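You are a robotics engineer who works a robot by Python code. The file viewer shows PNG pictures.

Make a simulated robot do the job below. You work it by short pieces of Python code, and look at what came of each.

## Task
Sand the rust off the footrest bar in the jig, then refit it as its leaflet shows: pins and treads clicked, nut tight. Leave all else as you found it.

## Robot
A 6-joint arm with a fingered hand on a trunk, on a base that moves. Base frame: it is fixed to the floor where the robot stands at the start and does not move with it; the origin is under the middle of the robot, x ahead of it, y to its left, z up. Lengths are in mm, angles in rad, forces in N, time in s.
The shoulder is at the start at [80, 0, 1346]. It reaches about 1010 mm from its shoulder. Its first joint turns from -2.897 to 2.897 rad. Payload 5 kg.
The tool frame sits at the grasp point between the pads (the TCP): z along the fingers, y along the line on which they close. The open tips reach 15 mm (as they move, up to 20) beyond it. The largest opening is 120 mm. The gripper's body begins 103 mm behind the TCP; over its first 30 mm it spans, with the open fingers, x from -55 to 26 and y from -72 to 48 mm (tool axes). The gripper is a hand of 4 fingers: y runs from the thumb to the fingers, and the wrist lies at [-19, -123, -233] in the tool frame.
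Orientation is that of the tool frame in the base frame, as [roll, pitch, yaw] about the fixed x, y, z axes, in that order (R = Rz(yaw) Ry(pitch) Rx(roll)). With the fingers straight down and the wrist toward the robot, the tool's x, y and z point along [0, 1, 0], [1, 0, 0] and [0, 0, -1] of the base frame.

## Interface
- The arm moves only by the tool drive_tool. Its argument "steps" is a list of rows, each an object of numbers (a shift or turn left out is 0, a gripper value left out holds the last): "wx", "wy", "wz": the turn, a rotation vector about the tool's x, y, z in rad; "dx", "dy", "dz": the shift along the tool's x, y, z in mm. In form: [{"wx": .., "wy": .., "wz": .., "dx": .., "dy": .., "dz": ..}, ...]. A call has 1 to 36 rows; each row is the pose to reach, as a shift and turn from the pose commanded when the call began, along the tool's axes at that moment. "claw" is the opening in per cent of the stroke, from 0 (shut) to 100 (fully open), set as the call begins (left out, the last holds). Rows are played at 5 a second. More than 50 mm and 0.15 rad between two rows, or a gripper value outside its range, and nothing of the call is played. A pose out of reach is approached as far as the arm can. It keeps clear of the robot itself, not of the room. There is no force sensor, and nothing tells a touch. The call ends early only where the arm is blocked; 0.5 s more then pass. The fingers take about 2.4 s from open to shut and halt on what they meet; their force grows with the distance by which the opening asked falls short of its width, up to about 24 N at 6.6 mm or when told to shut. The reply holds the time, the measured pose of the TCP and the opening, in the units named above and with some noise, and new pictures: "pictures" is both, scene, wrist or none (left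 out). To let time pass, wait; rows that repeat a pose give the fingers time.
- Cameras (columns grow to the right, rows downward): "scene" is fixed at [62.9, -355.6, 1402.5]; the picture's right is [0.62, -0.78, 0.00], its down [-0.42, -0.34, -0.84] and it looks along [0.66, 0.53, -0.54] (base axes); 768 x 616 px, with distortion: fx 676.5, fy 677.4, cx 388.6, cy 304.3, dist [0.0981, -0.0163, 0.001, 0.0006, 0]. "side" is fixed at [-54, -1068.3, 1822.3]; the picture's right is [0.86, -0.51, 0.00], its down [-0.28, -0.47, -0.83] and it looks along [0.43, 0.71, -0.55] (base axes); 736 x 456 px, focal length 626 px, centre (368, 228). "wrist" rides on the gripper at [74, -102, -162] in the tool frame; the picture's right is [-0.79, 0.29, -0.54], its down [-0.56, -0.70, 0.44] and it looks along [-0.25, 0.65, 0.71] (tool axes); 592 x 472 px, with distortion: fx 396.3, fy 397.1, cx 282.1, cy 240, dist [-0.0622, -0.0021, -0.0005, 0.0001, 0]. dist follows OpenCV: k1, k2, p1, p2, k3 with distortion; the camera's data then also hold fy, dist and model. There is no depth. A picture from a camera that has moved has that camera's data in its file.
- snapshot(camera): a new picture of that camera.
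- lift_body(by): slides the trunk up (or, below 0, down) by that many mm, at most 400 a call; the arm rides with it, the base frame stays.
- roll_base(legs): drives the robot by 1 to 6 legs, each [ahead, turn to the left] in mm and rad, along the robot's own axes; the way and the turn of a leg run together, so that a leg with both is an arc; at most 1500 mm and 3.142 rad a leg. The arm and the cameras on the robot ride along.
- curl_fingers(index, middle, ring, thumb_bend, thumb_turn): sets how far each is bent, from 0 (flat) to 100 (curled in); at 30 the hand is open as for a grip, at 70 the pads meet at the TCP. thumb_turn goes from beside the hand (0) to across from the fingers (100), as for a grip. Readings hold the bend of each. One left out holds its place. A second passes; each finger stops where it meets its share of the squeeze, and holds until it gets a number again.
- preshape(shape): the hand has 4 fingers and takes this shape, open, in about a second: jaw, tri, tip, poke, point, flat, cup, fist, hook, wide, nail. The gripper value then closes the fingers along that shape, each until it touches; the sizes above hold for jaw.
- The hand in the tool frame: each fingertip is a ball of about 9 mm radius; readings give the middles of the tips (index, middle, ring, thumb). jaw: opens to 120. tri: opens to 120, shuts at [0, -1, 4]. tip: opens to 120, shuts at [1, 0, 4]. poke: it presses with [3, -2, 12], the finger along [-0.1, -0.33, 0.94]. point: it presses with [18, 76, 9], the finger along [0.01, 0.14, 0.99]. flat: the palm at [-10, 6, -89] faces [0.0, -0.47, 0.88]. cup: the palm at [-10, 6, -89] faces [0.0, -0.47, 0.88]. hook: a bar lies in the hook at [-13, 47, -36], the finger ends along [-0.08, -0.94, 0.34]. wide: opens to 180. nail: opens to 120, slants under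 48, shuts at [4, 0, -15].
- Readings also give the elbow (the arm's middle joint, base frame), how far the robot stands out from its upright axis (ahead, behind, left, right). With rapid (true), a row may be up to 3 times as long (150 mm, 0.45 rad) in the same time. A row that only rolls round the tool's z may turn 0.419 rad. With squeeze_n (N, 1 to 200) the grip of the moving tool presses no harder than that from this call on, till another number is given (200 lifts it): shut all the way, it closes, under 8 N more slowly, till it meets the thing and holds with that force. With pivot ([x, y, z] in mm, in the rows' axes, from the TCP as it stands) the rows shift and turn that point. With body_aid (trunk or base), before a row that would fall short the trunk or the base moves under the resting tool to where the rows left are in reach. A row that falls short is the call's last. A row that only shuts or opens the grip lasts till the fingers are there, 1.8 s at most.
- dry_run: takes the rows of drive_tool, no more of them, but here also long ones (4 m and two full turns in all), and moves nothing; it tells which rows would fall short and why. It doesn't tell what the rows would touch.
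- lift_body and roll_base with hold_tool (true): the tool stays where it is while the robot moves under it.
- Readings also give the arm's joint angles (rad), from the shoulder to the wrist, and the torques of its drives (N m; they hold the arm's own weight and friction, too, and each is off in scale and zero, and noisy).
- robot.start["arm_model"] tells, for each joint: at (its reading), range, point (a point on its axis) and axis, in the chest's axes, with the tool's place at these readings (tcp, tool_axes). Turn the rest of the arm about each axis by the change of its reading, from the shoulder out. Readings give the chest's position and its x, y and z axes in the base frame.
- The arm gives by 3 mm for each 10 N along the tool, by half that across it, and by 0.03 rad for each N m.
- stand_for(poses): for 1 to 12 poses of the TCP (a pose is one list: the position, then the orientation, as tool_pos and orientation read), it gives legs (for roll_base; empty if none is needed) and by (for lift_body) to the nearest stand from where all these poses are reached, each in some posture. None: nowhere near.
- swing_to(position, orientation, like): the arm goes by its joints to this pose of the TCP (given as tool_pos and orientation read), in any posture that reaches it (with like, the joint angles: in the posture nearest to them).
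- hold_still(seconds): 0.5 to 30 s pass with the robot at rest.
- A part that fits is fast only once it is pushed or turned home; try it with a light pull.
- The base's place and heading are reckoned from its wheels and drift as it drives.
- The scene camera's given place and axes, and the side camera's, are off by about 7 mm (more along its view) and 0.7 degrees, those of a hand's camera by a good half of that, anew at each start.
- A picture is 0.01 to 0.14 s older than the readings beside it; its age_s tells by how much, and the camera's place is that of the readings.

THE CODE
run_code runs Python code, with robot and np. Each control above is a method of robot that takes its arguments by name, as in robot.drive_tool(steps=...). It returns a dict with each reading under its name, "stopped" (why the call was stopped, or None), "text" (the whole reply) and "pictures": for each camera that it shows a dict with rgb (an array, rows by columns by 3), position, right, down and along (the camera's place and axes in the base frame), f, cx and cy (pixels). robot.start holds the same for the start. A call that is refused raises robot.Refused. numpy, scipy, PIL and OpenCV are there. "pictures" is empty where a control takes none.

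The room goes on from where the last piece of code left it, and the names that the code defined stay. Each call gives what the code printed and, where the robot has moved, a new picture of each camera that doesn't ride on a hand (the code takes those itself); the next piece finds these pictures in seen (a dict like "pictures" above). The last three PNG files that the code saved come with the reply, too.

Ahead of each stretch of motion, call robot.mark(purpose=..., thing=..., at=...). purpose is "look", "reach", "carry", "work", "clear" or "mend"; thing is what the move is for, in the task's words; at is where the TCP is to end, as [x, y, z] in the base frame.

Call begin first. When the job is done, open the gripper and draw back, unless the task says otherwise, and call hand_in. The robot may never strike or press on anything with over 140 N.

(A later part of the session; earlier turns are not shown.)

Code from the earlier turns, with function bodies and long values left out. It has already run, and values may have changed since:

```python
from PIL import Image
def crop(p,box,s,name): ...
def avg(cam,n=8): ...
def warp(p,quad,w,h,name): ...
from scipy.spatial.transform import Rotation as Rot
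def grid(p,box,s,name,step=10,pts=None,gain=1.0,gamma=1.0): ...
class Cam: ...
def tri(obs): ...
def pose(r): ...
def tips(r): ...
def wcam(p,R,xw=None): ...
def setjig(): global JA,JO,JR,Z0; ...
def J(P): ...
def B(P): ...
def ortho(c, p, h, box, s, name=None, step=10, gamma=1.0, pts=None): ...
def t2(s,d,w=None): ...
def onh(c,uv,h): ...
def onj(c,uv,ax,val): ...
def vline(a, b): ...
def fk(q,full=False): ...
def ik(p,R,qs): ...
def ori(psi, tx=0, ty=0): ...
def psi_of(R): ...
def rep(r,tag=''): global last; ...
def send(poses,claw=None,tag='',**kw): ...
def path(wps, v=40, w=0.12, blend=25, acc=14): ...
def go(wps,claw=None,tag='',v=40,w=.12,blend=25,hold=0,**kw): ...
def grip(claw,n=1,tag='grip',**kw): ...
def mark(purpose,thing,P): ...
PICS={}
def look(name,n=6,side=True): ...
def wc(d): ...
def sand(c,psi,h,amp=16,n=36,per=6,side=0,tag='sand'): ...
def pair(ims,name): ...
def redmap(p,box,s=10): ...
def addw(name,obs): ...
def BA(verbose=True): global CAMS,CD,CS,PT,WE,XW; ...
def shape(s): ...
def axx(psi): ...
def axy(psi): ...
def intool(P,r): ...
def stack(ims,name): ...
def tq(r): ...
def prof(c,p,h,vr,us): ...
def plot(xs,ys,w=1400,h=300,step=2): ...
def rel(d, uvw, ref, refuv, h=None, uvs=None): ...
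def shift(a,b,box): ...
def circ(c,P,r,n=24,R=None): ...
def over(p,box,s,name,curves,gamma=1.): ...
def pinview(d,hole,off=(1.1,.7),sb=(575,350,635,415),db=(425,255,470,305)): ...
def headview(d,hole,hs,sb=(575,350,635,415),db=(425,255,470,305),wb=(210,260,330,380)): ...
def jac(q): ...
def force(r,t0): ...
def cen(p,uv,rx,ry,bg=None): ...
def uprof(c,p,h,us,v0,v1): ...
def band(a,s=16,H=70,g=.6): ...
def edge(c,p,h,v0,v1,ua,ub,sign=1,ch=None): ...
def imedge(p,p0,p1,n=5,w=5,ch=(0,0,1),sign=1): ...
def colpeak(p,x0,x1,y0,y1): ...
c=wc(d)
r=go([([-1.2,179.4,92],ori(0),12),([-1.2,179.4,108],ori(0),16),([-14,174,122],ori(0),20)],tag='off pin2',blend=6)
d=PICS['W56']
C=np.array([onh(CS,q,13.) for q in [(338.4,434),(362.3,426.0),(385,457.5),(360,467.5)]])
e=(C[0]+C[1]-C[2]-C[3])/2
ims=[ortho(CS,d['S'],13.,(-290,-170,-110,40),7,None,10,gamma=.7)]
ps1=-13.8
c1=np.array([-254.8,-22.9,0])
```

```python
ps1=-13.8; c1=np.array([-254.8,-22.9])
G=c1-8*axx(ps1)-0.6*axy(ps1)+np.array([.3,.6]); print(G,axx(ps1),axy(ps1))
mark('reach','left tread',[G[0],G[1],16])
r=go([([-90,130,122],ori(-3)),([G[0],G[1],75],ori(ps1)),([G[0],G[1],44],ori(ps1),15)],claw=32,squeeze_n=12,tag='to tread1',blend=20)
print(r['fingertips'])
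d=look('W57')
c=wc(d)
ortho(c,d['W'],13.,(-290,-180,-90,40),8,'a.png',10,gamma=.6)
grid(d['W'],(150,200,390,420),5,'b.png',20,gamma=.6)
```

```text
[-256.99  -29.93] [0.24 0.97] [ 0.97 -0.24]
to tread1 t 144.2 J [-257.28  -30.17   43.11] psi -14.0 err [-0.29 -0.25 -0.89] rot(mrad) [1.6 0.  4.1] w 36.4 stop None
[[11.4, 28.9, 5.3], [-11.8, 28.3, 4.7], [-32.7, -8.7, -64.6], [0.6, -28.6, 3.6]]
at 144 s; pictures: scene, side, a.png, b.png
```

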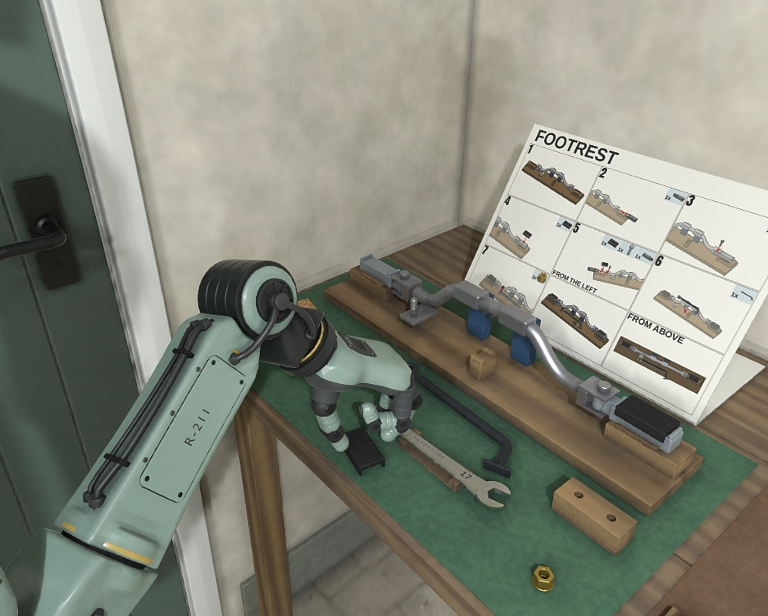

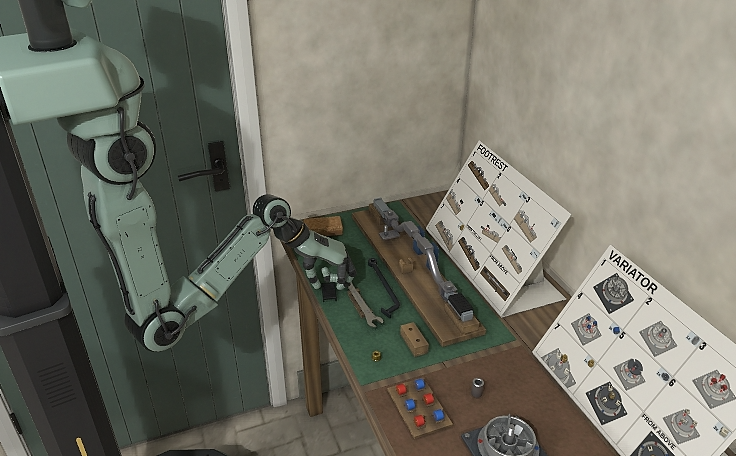

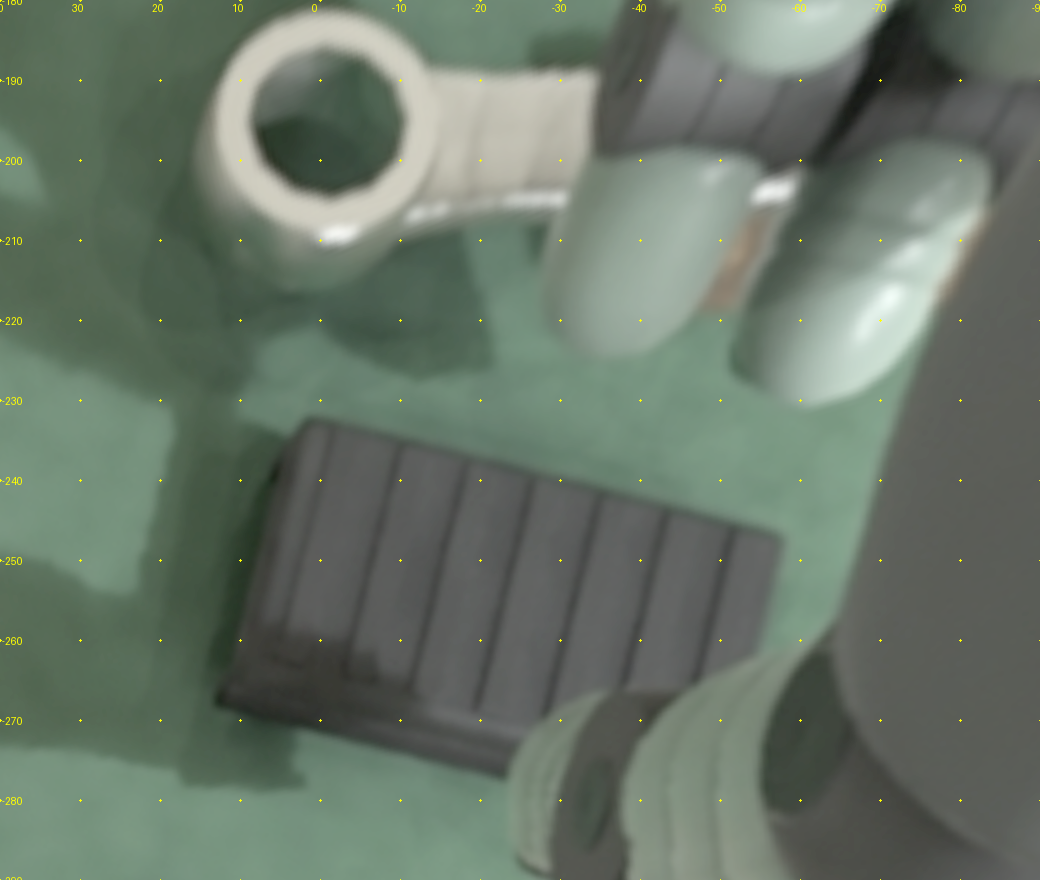

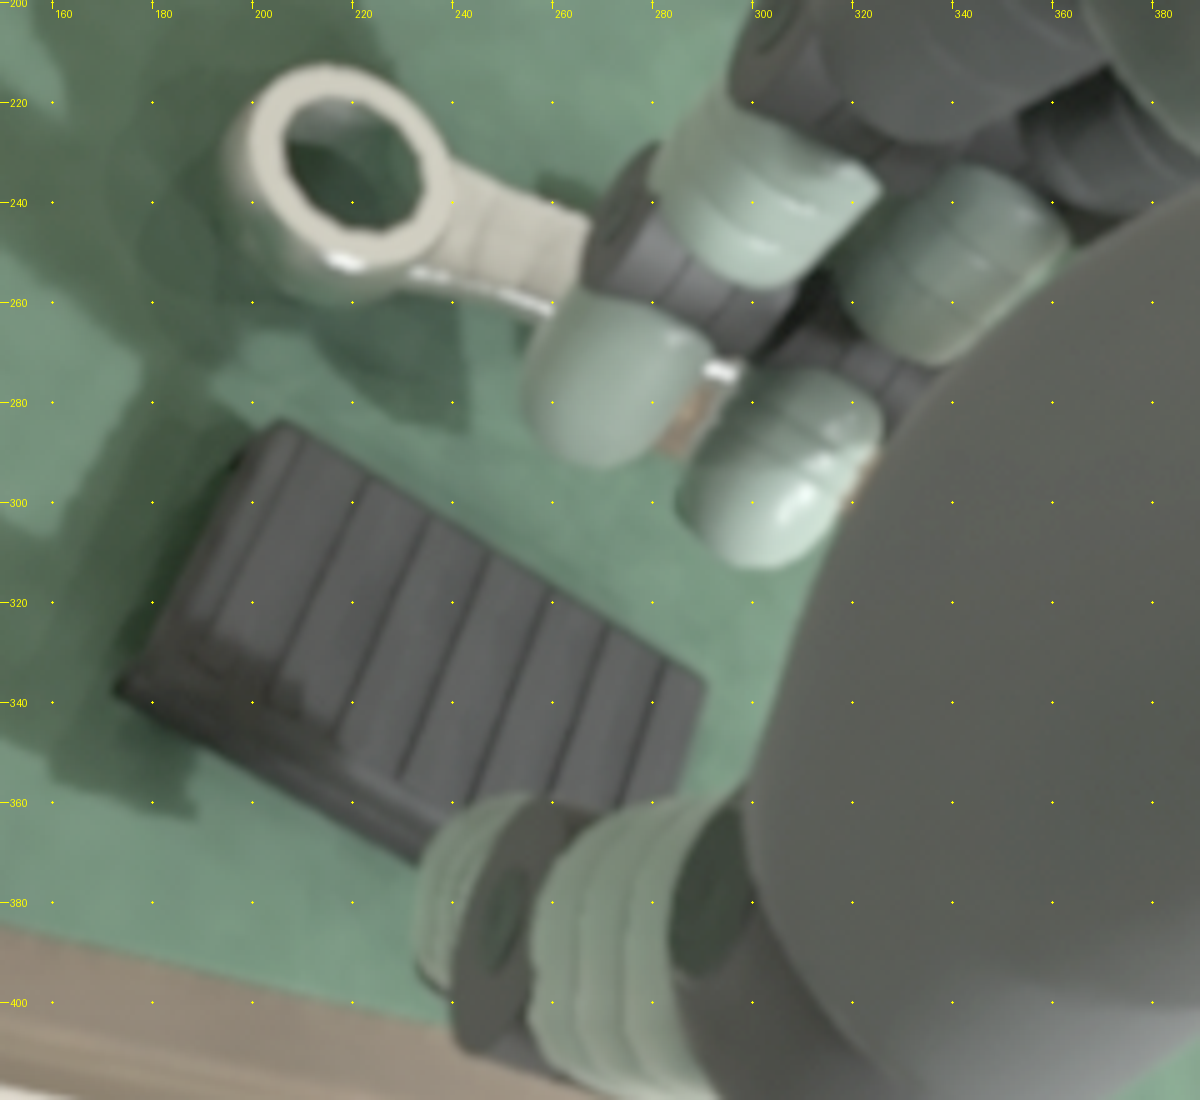

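```python
T0q=tq(last)
G2=G-1.0*axy(ps1)-1.0*axx(ps1)
r=go([([G2[0],G2[1],32],ori(ps1),8),([G2[0],G2[1],16.6],ori(ps1),6)],tag='tread1 down',blend=1)
print(force(r,T0q))
d=look('W58')
c=wc(d)
ortho(c,d['W'],13.,(-290,-180,-90,40),8,'a.png',10,gamma=.6)
print('ring',onh(c,c.proj(B(np.array([-201.3,2,21.6]))),13.))
print(shift(PICS['W57']['S'],d['S'],(470,475,515,512)))
```

```text
tread1 down t 145.6 J [-257.13  -31.06   17.41] psi -14.0 err [ 1.07 -0.4   0.81] rot(mrad) [0.4 0.  4.1] w 37.0 stop None
[-0.7 -0.3 -1.7]
ring [-194.03   -1.33   13.  ]
(array([0., 0.]), 0.9992197155952454)
at 146 s; pictures: scene, side, a.png
```

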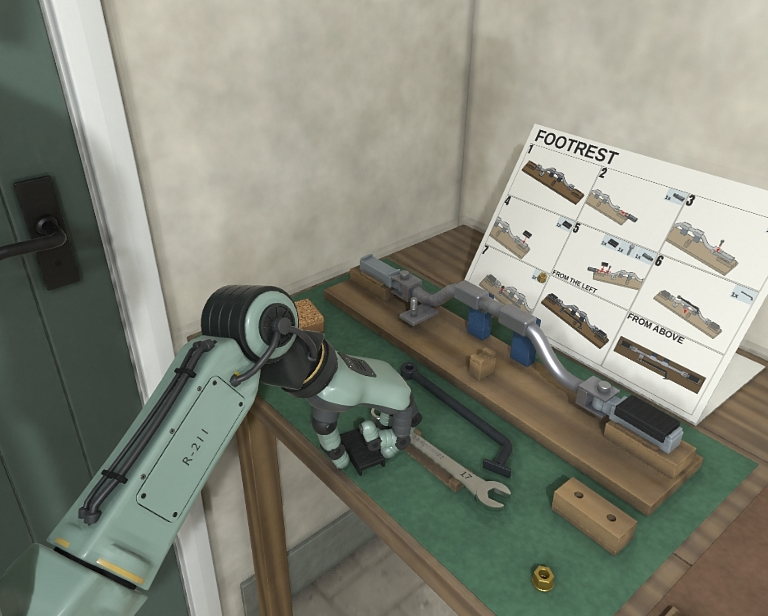

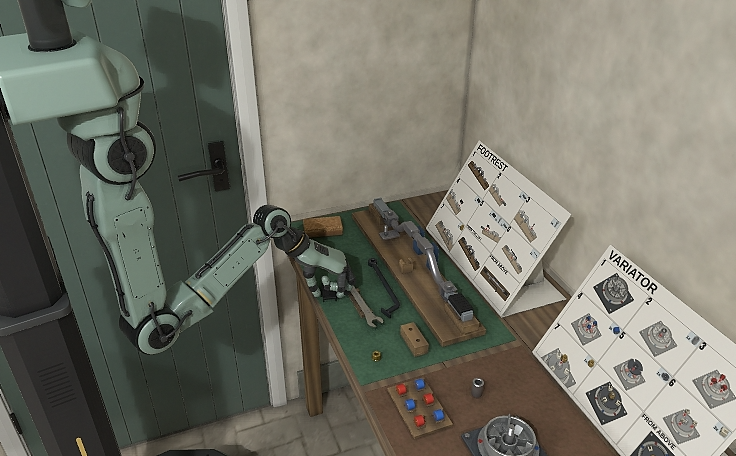

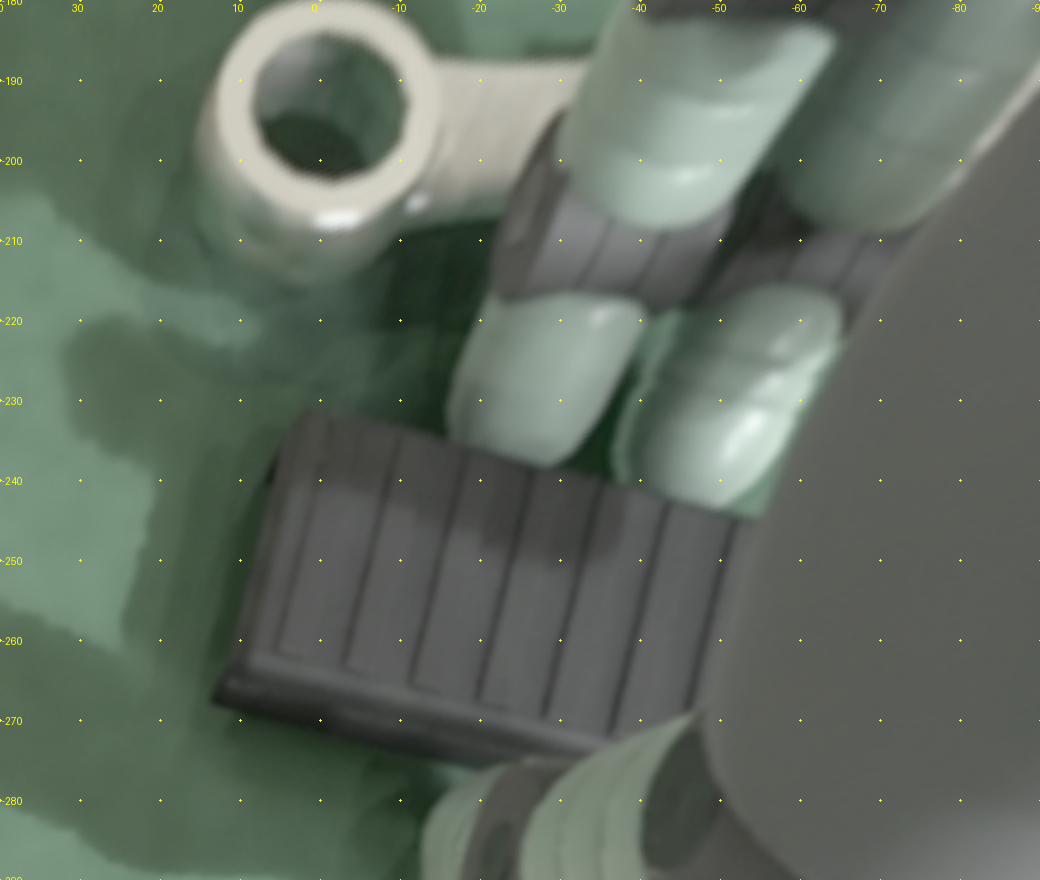

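```python
r=send([(B(np.array([G2[0],G2[1],15.9])),ori(ps1))]*2,0,'grip tread1',squeeze_n=12)
print(r['fingertips'])
d=look('W59')
c=wc(d)
ortho(c,d['W'],13.,(-290,-180,-90,40),8,'a.png',10,gamma=.6)
pair([Image.fromarray((255*(PICS[n]['W']['rgb']/255.)**.6).astype(np.uint8)).crop((160,220,360,400)).resize((700,630),Image.BICUBIC) for n in ('W58','W59')],'b.png')
```

```text
grip tread1 t 146.5 J [-256.06  -31.39   19.51] psi -14.0 err [ 2.14 -0.73  3.61] rot(mrad) [-6.6  5.   3.1] w 27.3 stop None
[[12.3, 20.8, 6.3], [-11.2, 19.7, 5.0], [-32.7, -8.7, -64.6], [0.5, -30.4, 4.1]]
at 146 s; pictures: scene, side, a.png, b.png
```

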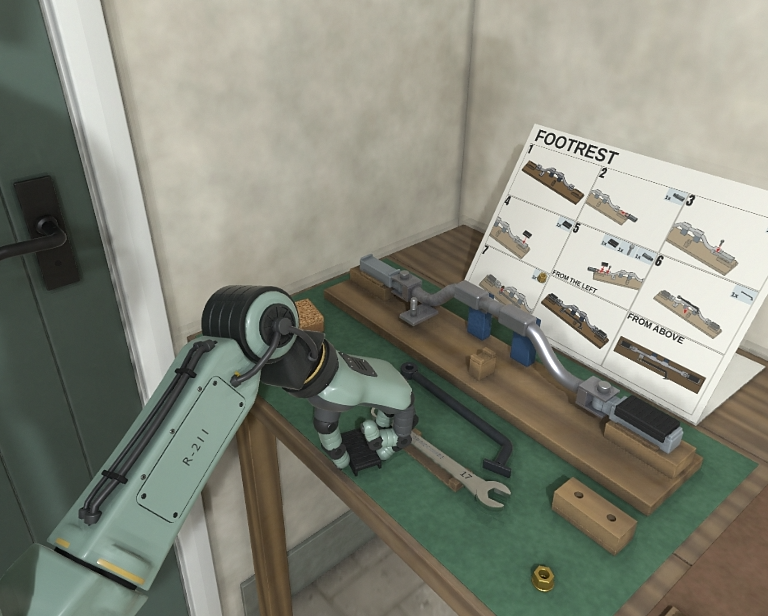

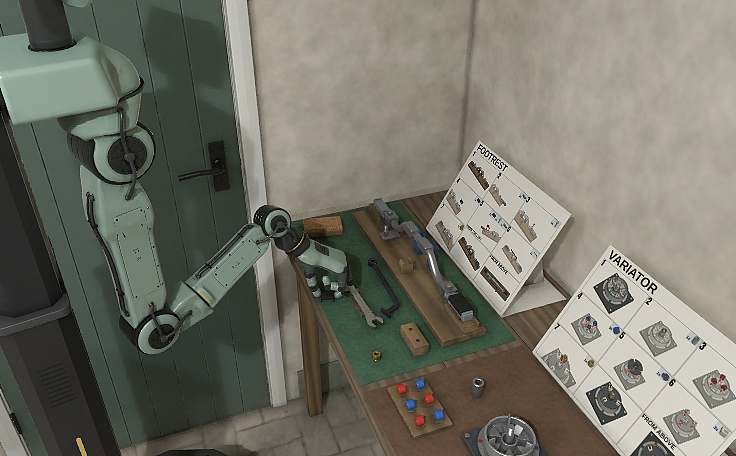

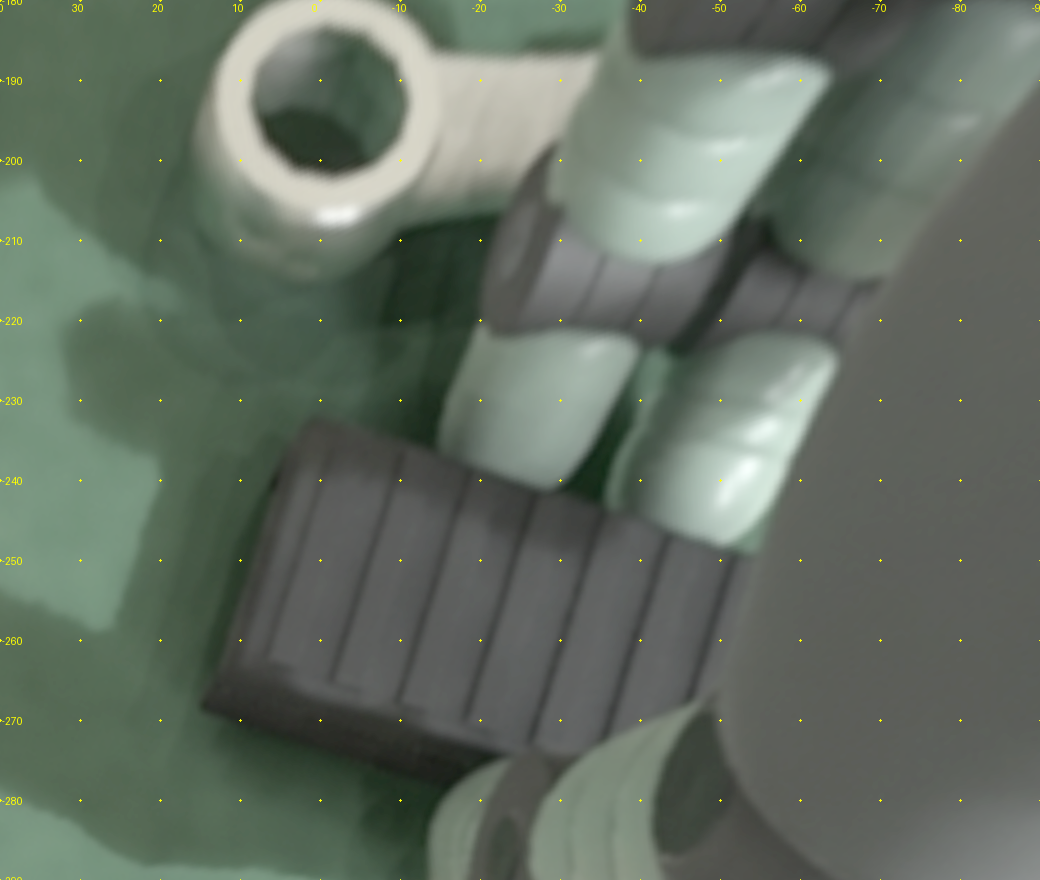

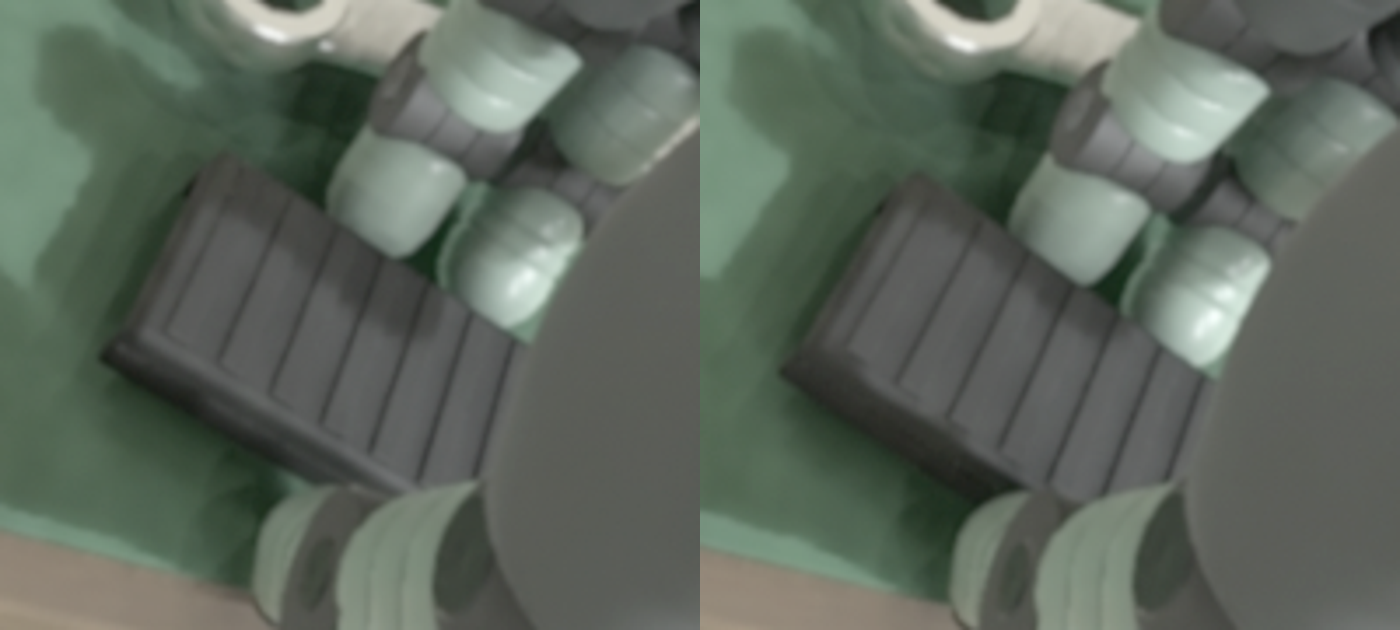

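```python
f=lambda p,box,s:Image.fromarray((255*(p['rgb']/255.).clip(0,1)**.6).astype(np.uint8)).crop(box).resize(((box[2]-box[0])*s,(box[3]-box[1])*s),Image.BICUBIC)
pair([f(PICS[n]['S'],(320,415,405,485),8) for n in ('W58','W59')],'a.png')
pair([f(PICS[n]['D'],(300,270,355,310),12) for n in ('W58','W59')],'b.png')
pair([f(PICS[n]['W'],(160,220,360,420),3) for n in ('W30','W59')],'c.png')
print(force(last,T0q))
print(shift(PICS['W58']['S'],PICS['W59']['S'],(330,345,400,400)),shift(PICS['W58']['S'],PICS['W59']['S'],(330,450,350,470)))
```

```text
[-3.  1. -5.]
(array([ 0.88, -0.38]), 0.9553885459899902) (array([ 0.62, -0.12]), 0.9561317563056946)
at 146 s; pictures: a.png, b.png, c.png
```

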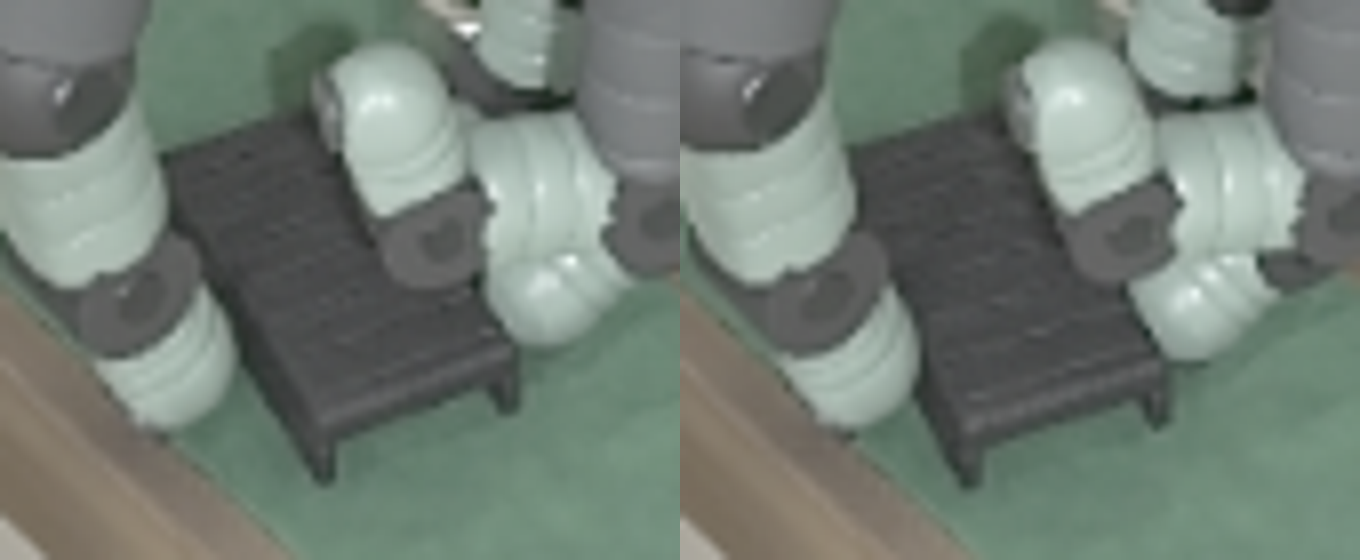

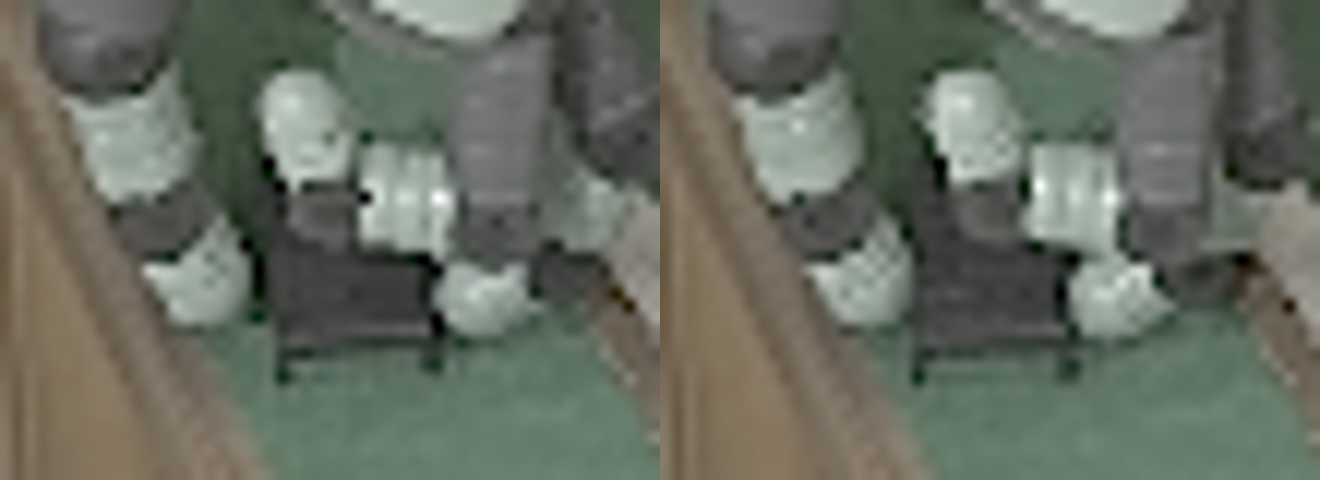

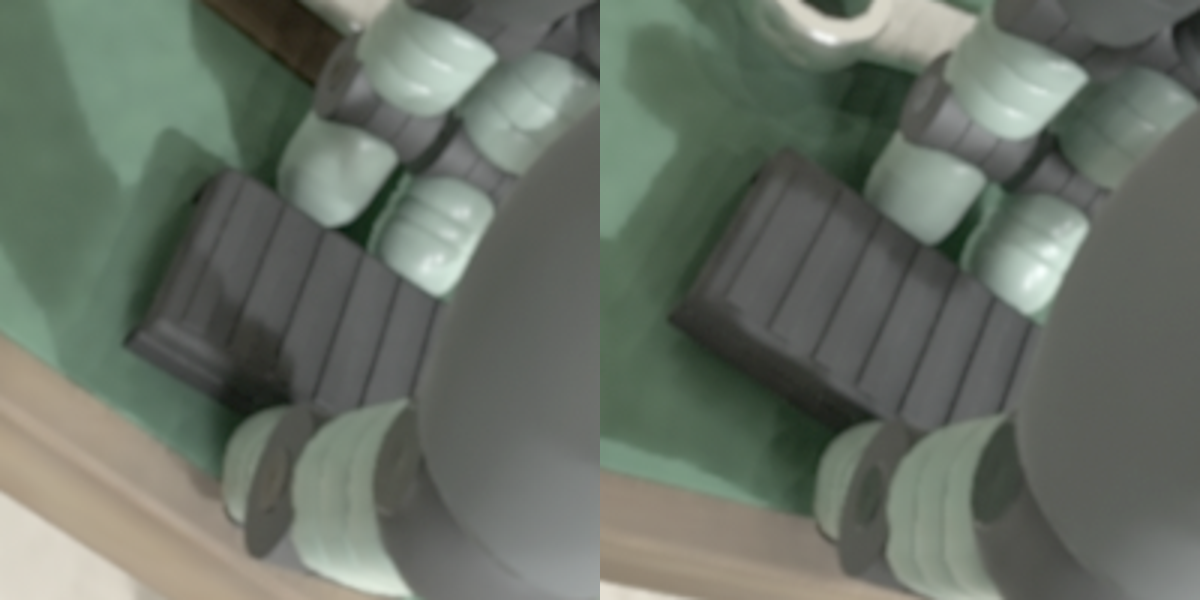

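```python
mark('carry','left tread',[5,230,72])
r=go([([G2[0],G2[1],45],ori(ps1),8)],tag='lift tread1')
print(r['fingertips'])
d=look('W60')
pair([f(PICS[n]['W'],(160,220,360,420),3) for n in ('W31','W60')],'c.png')
f(d['S'],(320,395,405,475),12).save('a.png')
f(d['D'],(300,260,355,305),20).save('b.png')
```

```text
lift tread1 t 147.6 J [-258.85  -30.44   44.21] psi -14.0 err [-0.65  0.22 -0.79] rot(mrad) [2.6 0.  3.1] w 26.5 stop None
[[10.6, 20.8, 4.9], [-12.3, 18.5, 4.4], [-32.4, -7.0, -75.0], [-0.5, -27.6, 2.7]]
at 148 s; pictures: scene, side, c.png, a.png, b.png
```

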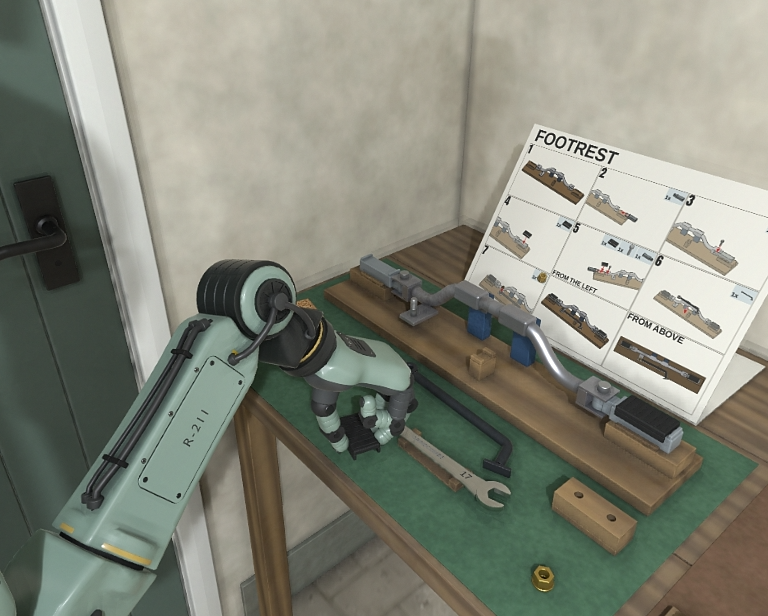

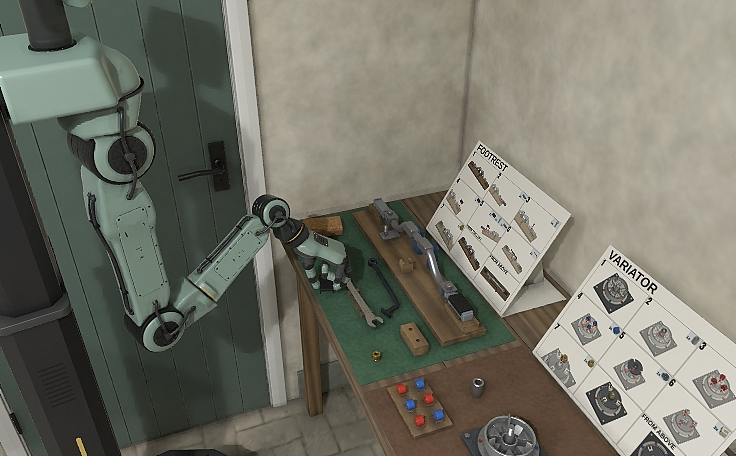

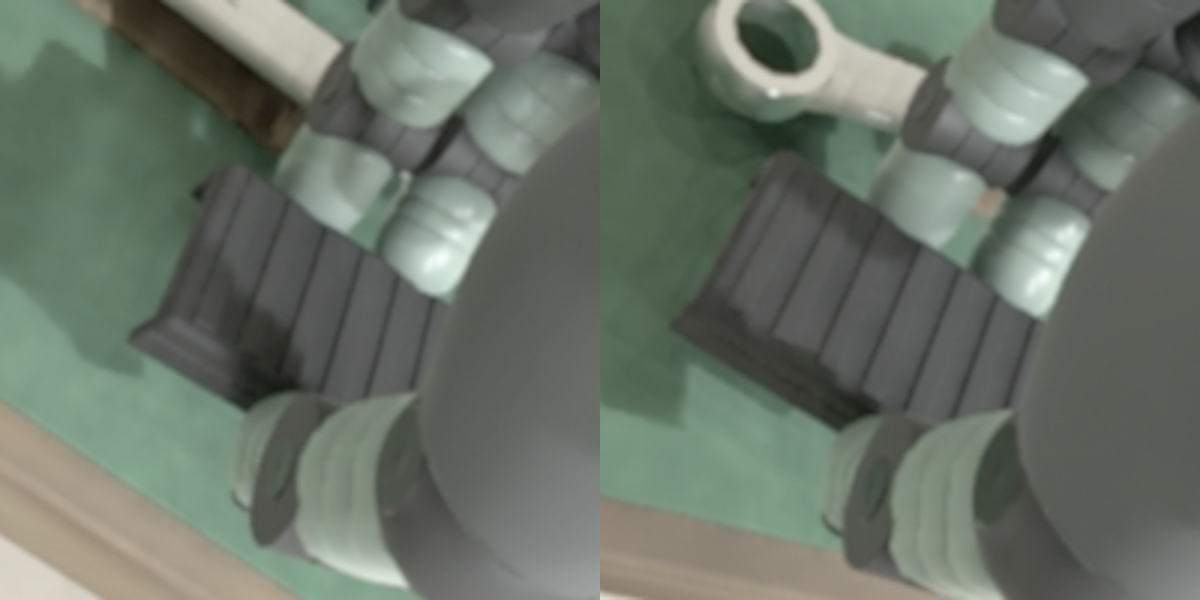

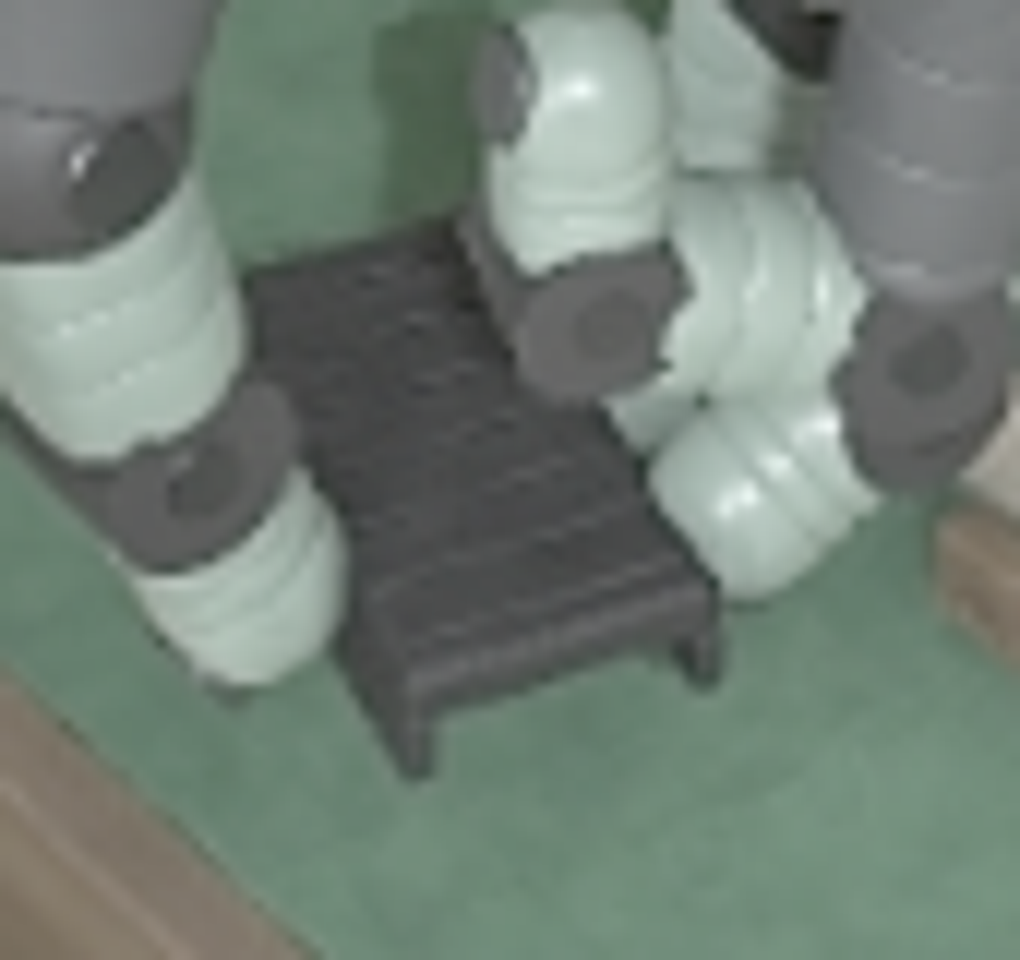

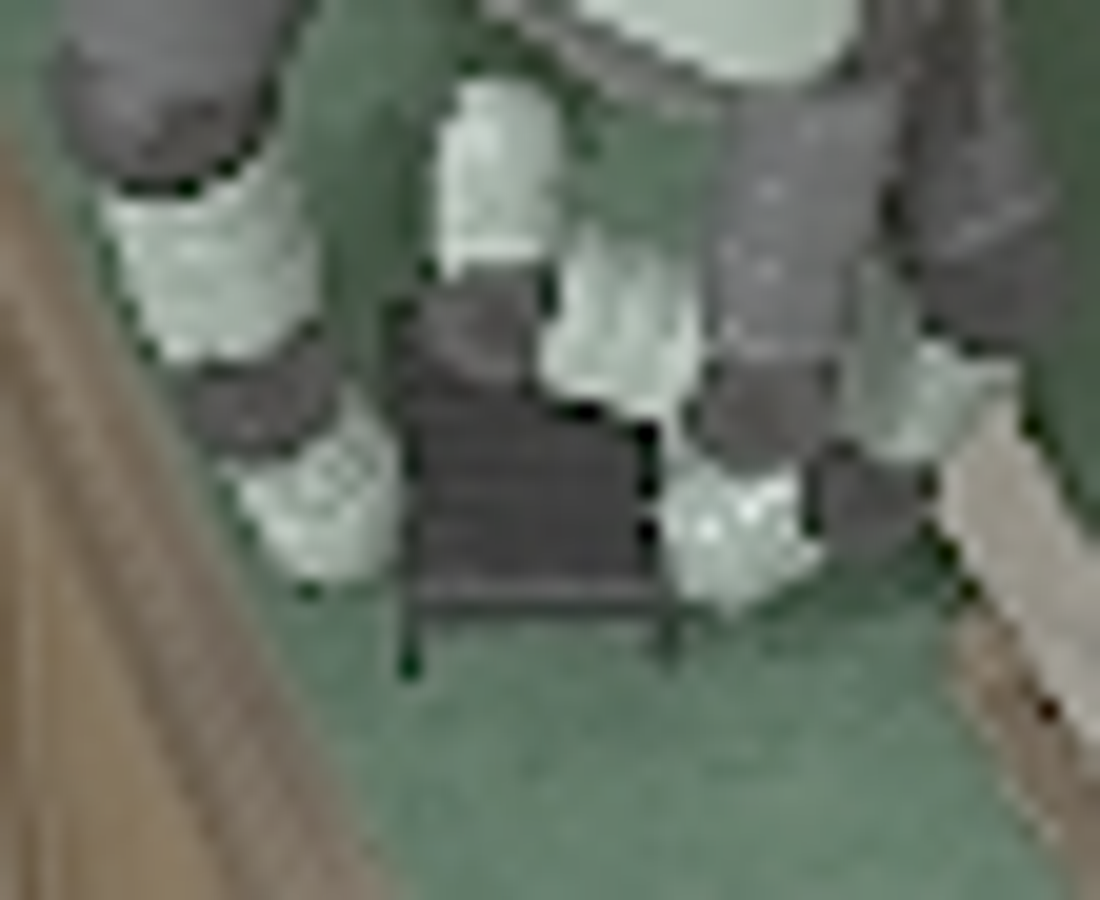

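```python
grid(PICS['W58']['W'],(180,250,320,370),9,'a.png',10,gamma=.5)
grid(PICS['W60']['W'],(175,255,315,375),9,'b.png',10,gamma=.5)
pair([over(PICS['W56']['S'],(335,420,390,480),12,None,[],gamma=.6),over(PICS['W60']['S'],(335,405,390,465),12,None,[],gamma=.6)],'c.png')
```

```text
at 148 s; pictures: a.png, b.png, c.png
```

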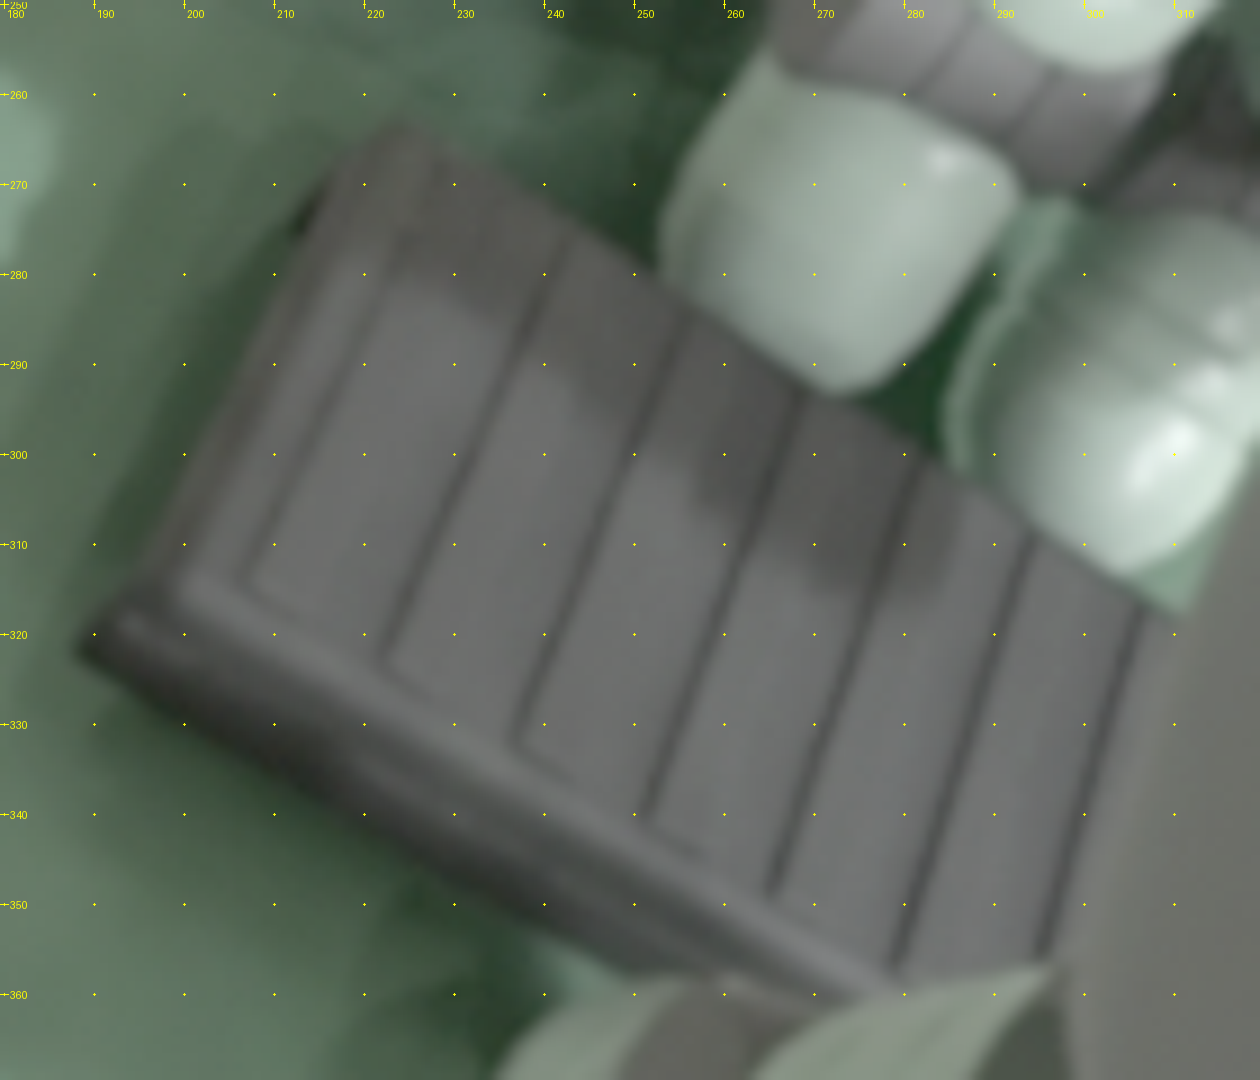

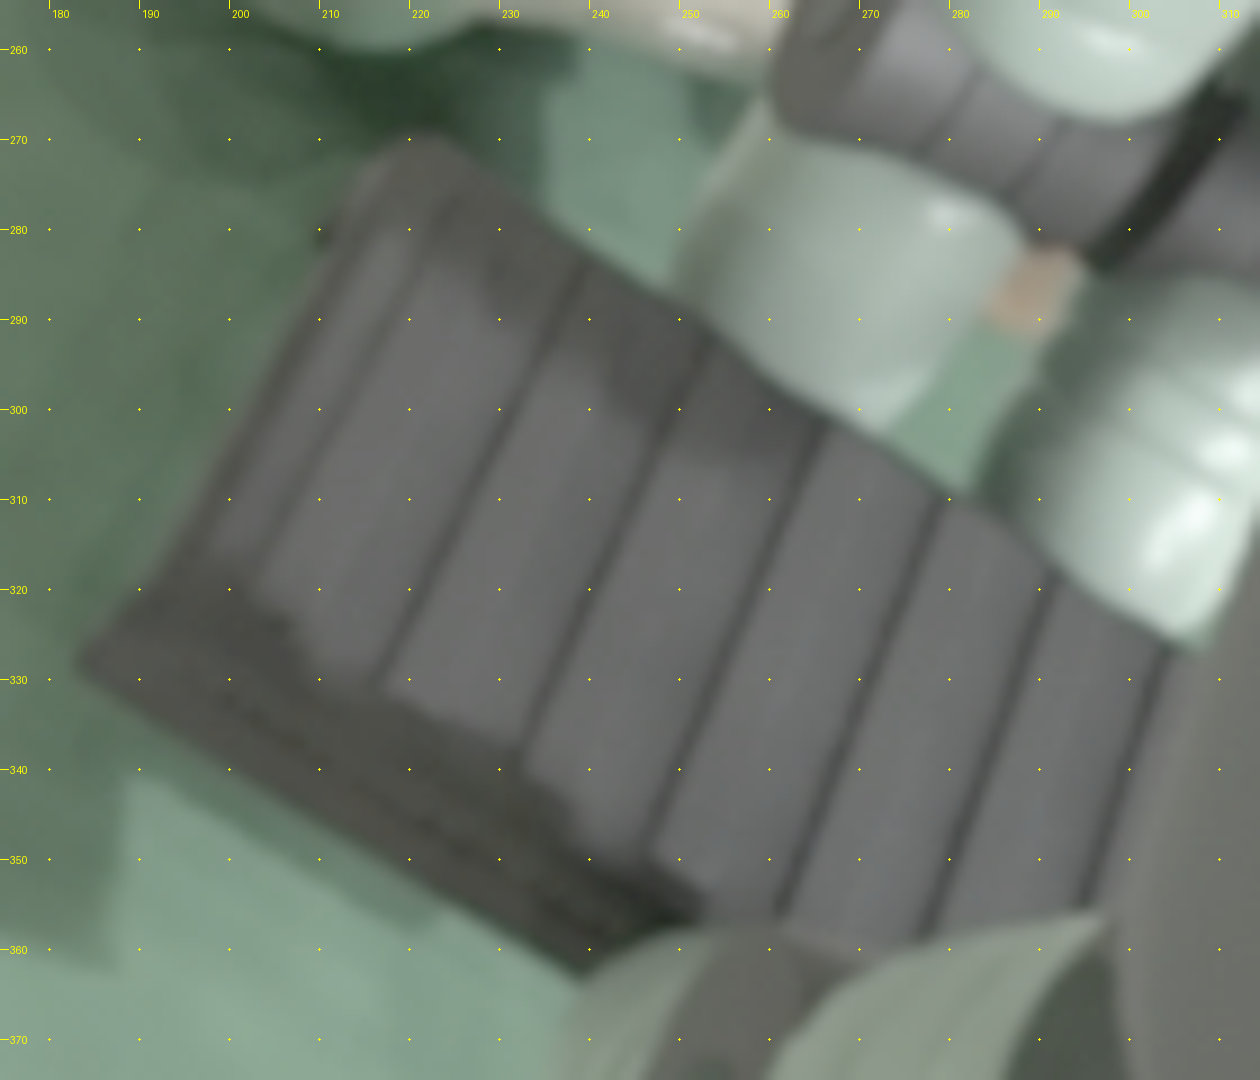

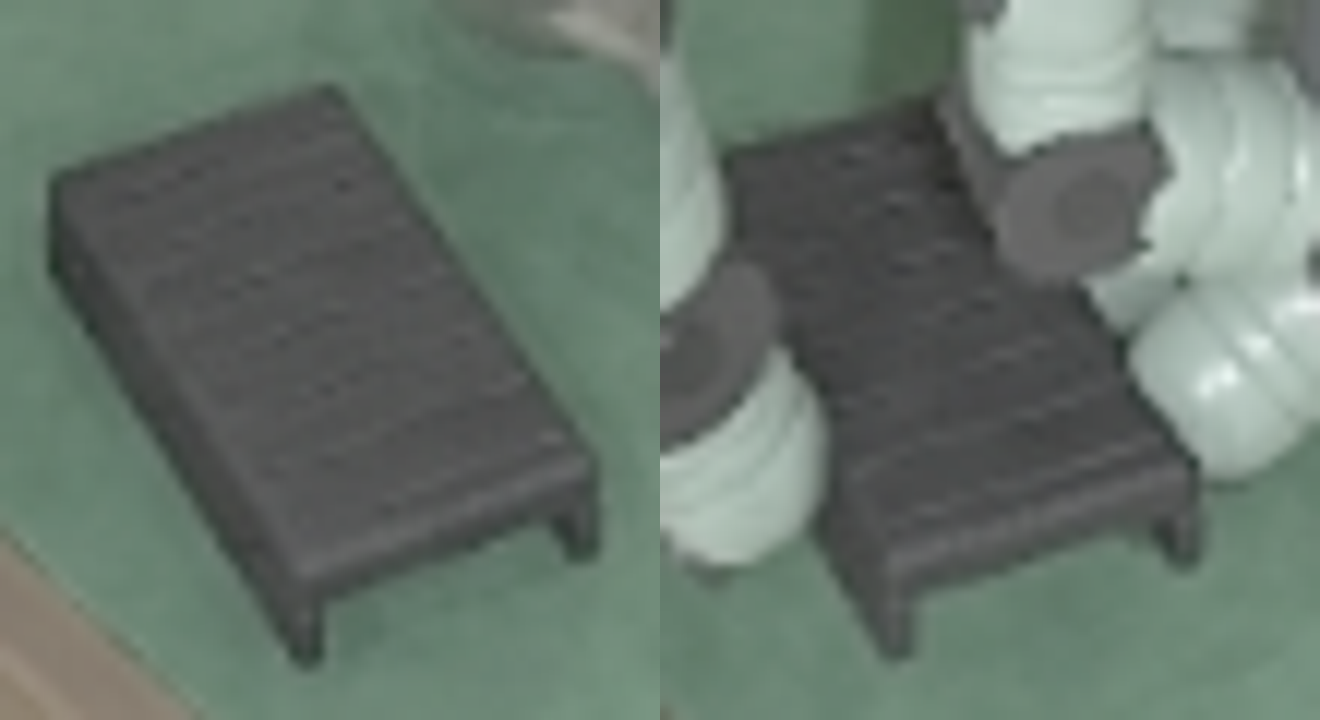

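```python
from scipy.optimize import least_squares
c58=wc(PICS['W58']); c60=wc(PICS['W60'])
Wm=[((224,262.5),(221.5,269.5),13),((187.5,322),(182.8,328.3),0.3),((243.3,275),(240.5,282.7),13),((256.2,283.5),(253.8,292),13),((269,292.6),(266.5,301),13),((282,301),(279.6,309.8),13),((294.2,309),(292,318),13),((306.3,317),(304.2,326.3),13),((222,323.3),(217,330.7),13),((236.5,332.3),(231.8,340),13),((251,340.8),(246.3,349),13),((265,349.5),(260.7,357.5),13),((212,274.5),(209.2,280.5),0.3)]
def sp(x,y,b,s=12): return (b[0]+x/s-.5,b[1]+y/s-.5)
Sm=[(sp(306,668,(335,420)),sp(895-660,658,(335,405)),.3),(sp(583,560,(335,420)),sp(1183-660,568,(335,405)),.3),(sp(595,455,(335,420)),sp(1195-660,462,(335,405)),12.5),(sp(305,572,(335,420)),sp(893-660,555,(335,405)),12.5),(sp(55,178,(335,420)),sp(720-660,158,(335,405)),13)]
XW=np.array([onh(c58,a,h) for a,b,h in Wm]); XS=np.array([onh(CS,a,h) for a,b,h in Sm])
C0=np.array([-255.0,-23.8,13.])
def res(p):
    R=Rot.from_rotvec(p[:3]).as_matrix()
    r1=c60.proj(B((XW-C0)@R.T+C0+p[3:6]))-np.array([b for a,b,h in Wm])
    r2=CS.proj(B((XS-C0)@R.T+C0+p[3:6]+p[6:9]))-np.array([b for a,b,h in Sm])
    return np.r_[r1.ravel()/.5,r2.ravel()/.35,p[6:9]/.7]
s=least_squares(res,np.r_[0,0,0,0,0,27.,0,0,0]); print(np.degrees(s.x[:3]),s.x[3:],np.abs(s.fun).max(), np.degrees(np.sqrt(np.diag(np.linalg.inv(s.jac.T@s.jac)))[:3]))
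print(XW)
```

```text
[-0.81  2.21 -3.16] [-6.4   1.94 26.34  2.27 -0.59  0.43] 9.357146369447621 [0.39 0.42 0.21]
[[-230.82    1.68   13.  ]
 [-262.54   10.04    0.3 ]
 [-233.82  -10.23   13.  ]
 [-235.97  -18.39   13.  ]
 [-238.54  -26.7    13.  ]
 [-240.72  -35.24   13.  ]
 [-242.88  -43.44   13.  ]
 [-245.11  -51.74   13.  ]
 [-263.32   -2.97   13.  ]
 [-265.55  -11.19   13.  ]
 [-267.59  -19.56   13.  ]
 [-269.87  -27.85   13.  ]
 [-232.69    2.49    0.3 ]]
at 148 s; pictures: none, as the robot has not moved
```

```python
print(np.round(s.fun,1)); print(XS)
s=least_squares(res,s.x,loss='soft_l1'); print(np.degrees(s.x[:3]),s.x[3:]); print(np.round(s.fun,1))
print(CS.proj(B(XS+[-1.7,0,26.5]))-np.array([b for a,b,h in Sm]))
```

```text
[ 0.4 -0.4 -0.2 -1.2  0.7 -0.4 -0.1 -0.9  0.   0.3  0.   0.7 -0.2  1.5 -0.   2.1  0.1 -2.6 -0.4 -1.7 -0.2 -1.1 -0.7  0.9  1.2  2.5  1.  -0.3  1.7  0.2  2.6
 -0.7  1.9 -0.1 -9.4  1.9  3.2 -0.8  0.6]
[[-278.16  -48.81    0.3 ]
 [-248.05  -56.07    0.3 ]
 [-245.72  -55.11   12.5 ]
 [-277.56  -48.14   12.5 ]
 [-262.58   10.96   13.  ]]
[-0.47  1.61 -2.41] [-6.56  2.   26.59  1.54 -0.07  0.35]
[ -0.2  -0.4  -0.2   0.1   0.4  -0.5  -0.4  -1.3  -0.1  -0.1  -0.1   0.   -0.2   0.6  -0.1   1.    0.5  -1.2   0.1  -0.6   0.3  -0.3  -0.1   1.4   0.4   2.2
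  -0.4   0.2  -0.   -0.5   0.7  -1.2   0.4   0.6 -12.6   2.1   2.2  -0.1   0.5]
[[ 4.55  0.27]
 [ 4.06 -1.14]
 [ 4.08 -1.28]
 [ 4.62  0.61]
 [-2.09  1.2 ]]
at 148 s; pictures: none, as the robot has not moved
```

```python
Rd=Rot.from_rotvec(np.radians([-.45,1.4,-2.45])).as_matrix()
Rz=lambda a:Rot.from_euler('z',a,degrees=True).as_matrix()
# JR: columns = jig axes in the base frame
print(JR)
p60,R60=pose(PICS['W60']['r'])
RtJ=Rd@Rz(-13.9)                      # tread axes in J
Rt_tool=R60.T@JR@RtJ; ct_tool=R60.T@(B(np.array([-260.66,-22.2,39.6]))-p60); print(ct_tool)
def treadpose(cJ,psi):
    R=JR@Rz(psi)@Rt_tool.T; return J(B(np.array(cJ,float))-R@ct_tool),R
P,R=treadpose([1.2,237.9,82.5],-.5); print(P,np.degrees(Rot.from_matrix(JR.T@R@ori(0).T@JR).as_rotvec()))
mark('carry','left tread',[P[0],P[1],72])
r=go([([G2[0],G2[1],70],ori(ps1),25),([-75,P[1]-20,104],R,40),([P[0],P[1],102],R,25),(P,R,8)],tag='tread1 carry',blend=14)
d=look('W61'); c=wc(d)
grid(d['W'],(150,230,360,420),6,'a.png',10,gamma=.55)
grid(d['S'],(345,230,425,300),14,'b.png',10,gamma=.7)
grid(d['D'],(360,180,410,225),20,'c.png',10,gamma=.7)
```

```text
[[ 0.99  0.17  0.  ]
 [-0.17  0.99 -0.  ]
 [-0.    0.    1.  ]]
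[ 7.56 -3.73  4.62]
[  5.09 230.4   87.09] [ 0.77 -1.11  1.87]
tread1 carry t 151.1 J [  4.73 228.93  87.21] psi 1.7 err [-0.36 -1.47  0.12] rot(mrad) [-0.1  2.9  2.8] w 27.0 stop None
at 151 s; pictures: scene, side, a.png, b.png, c.png
```

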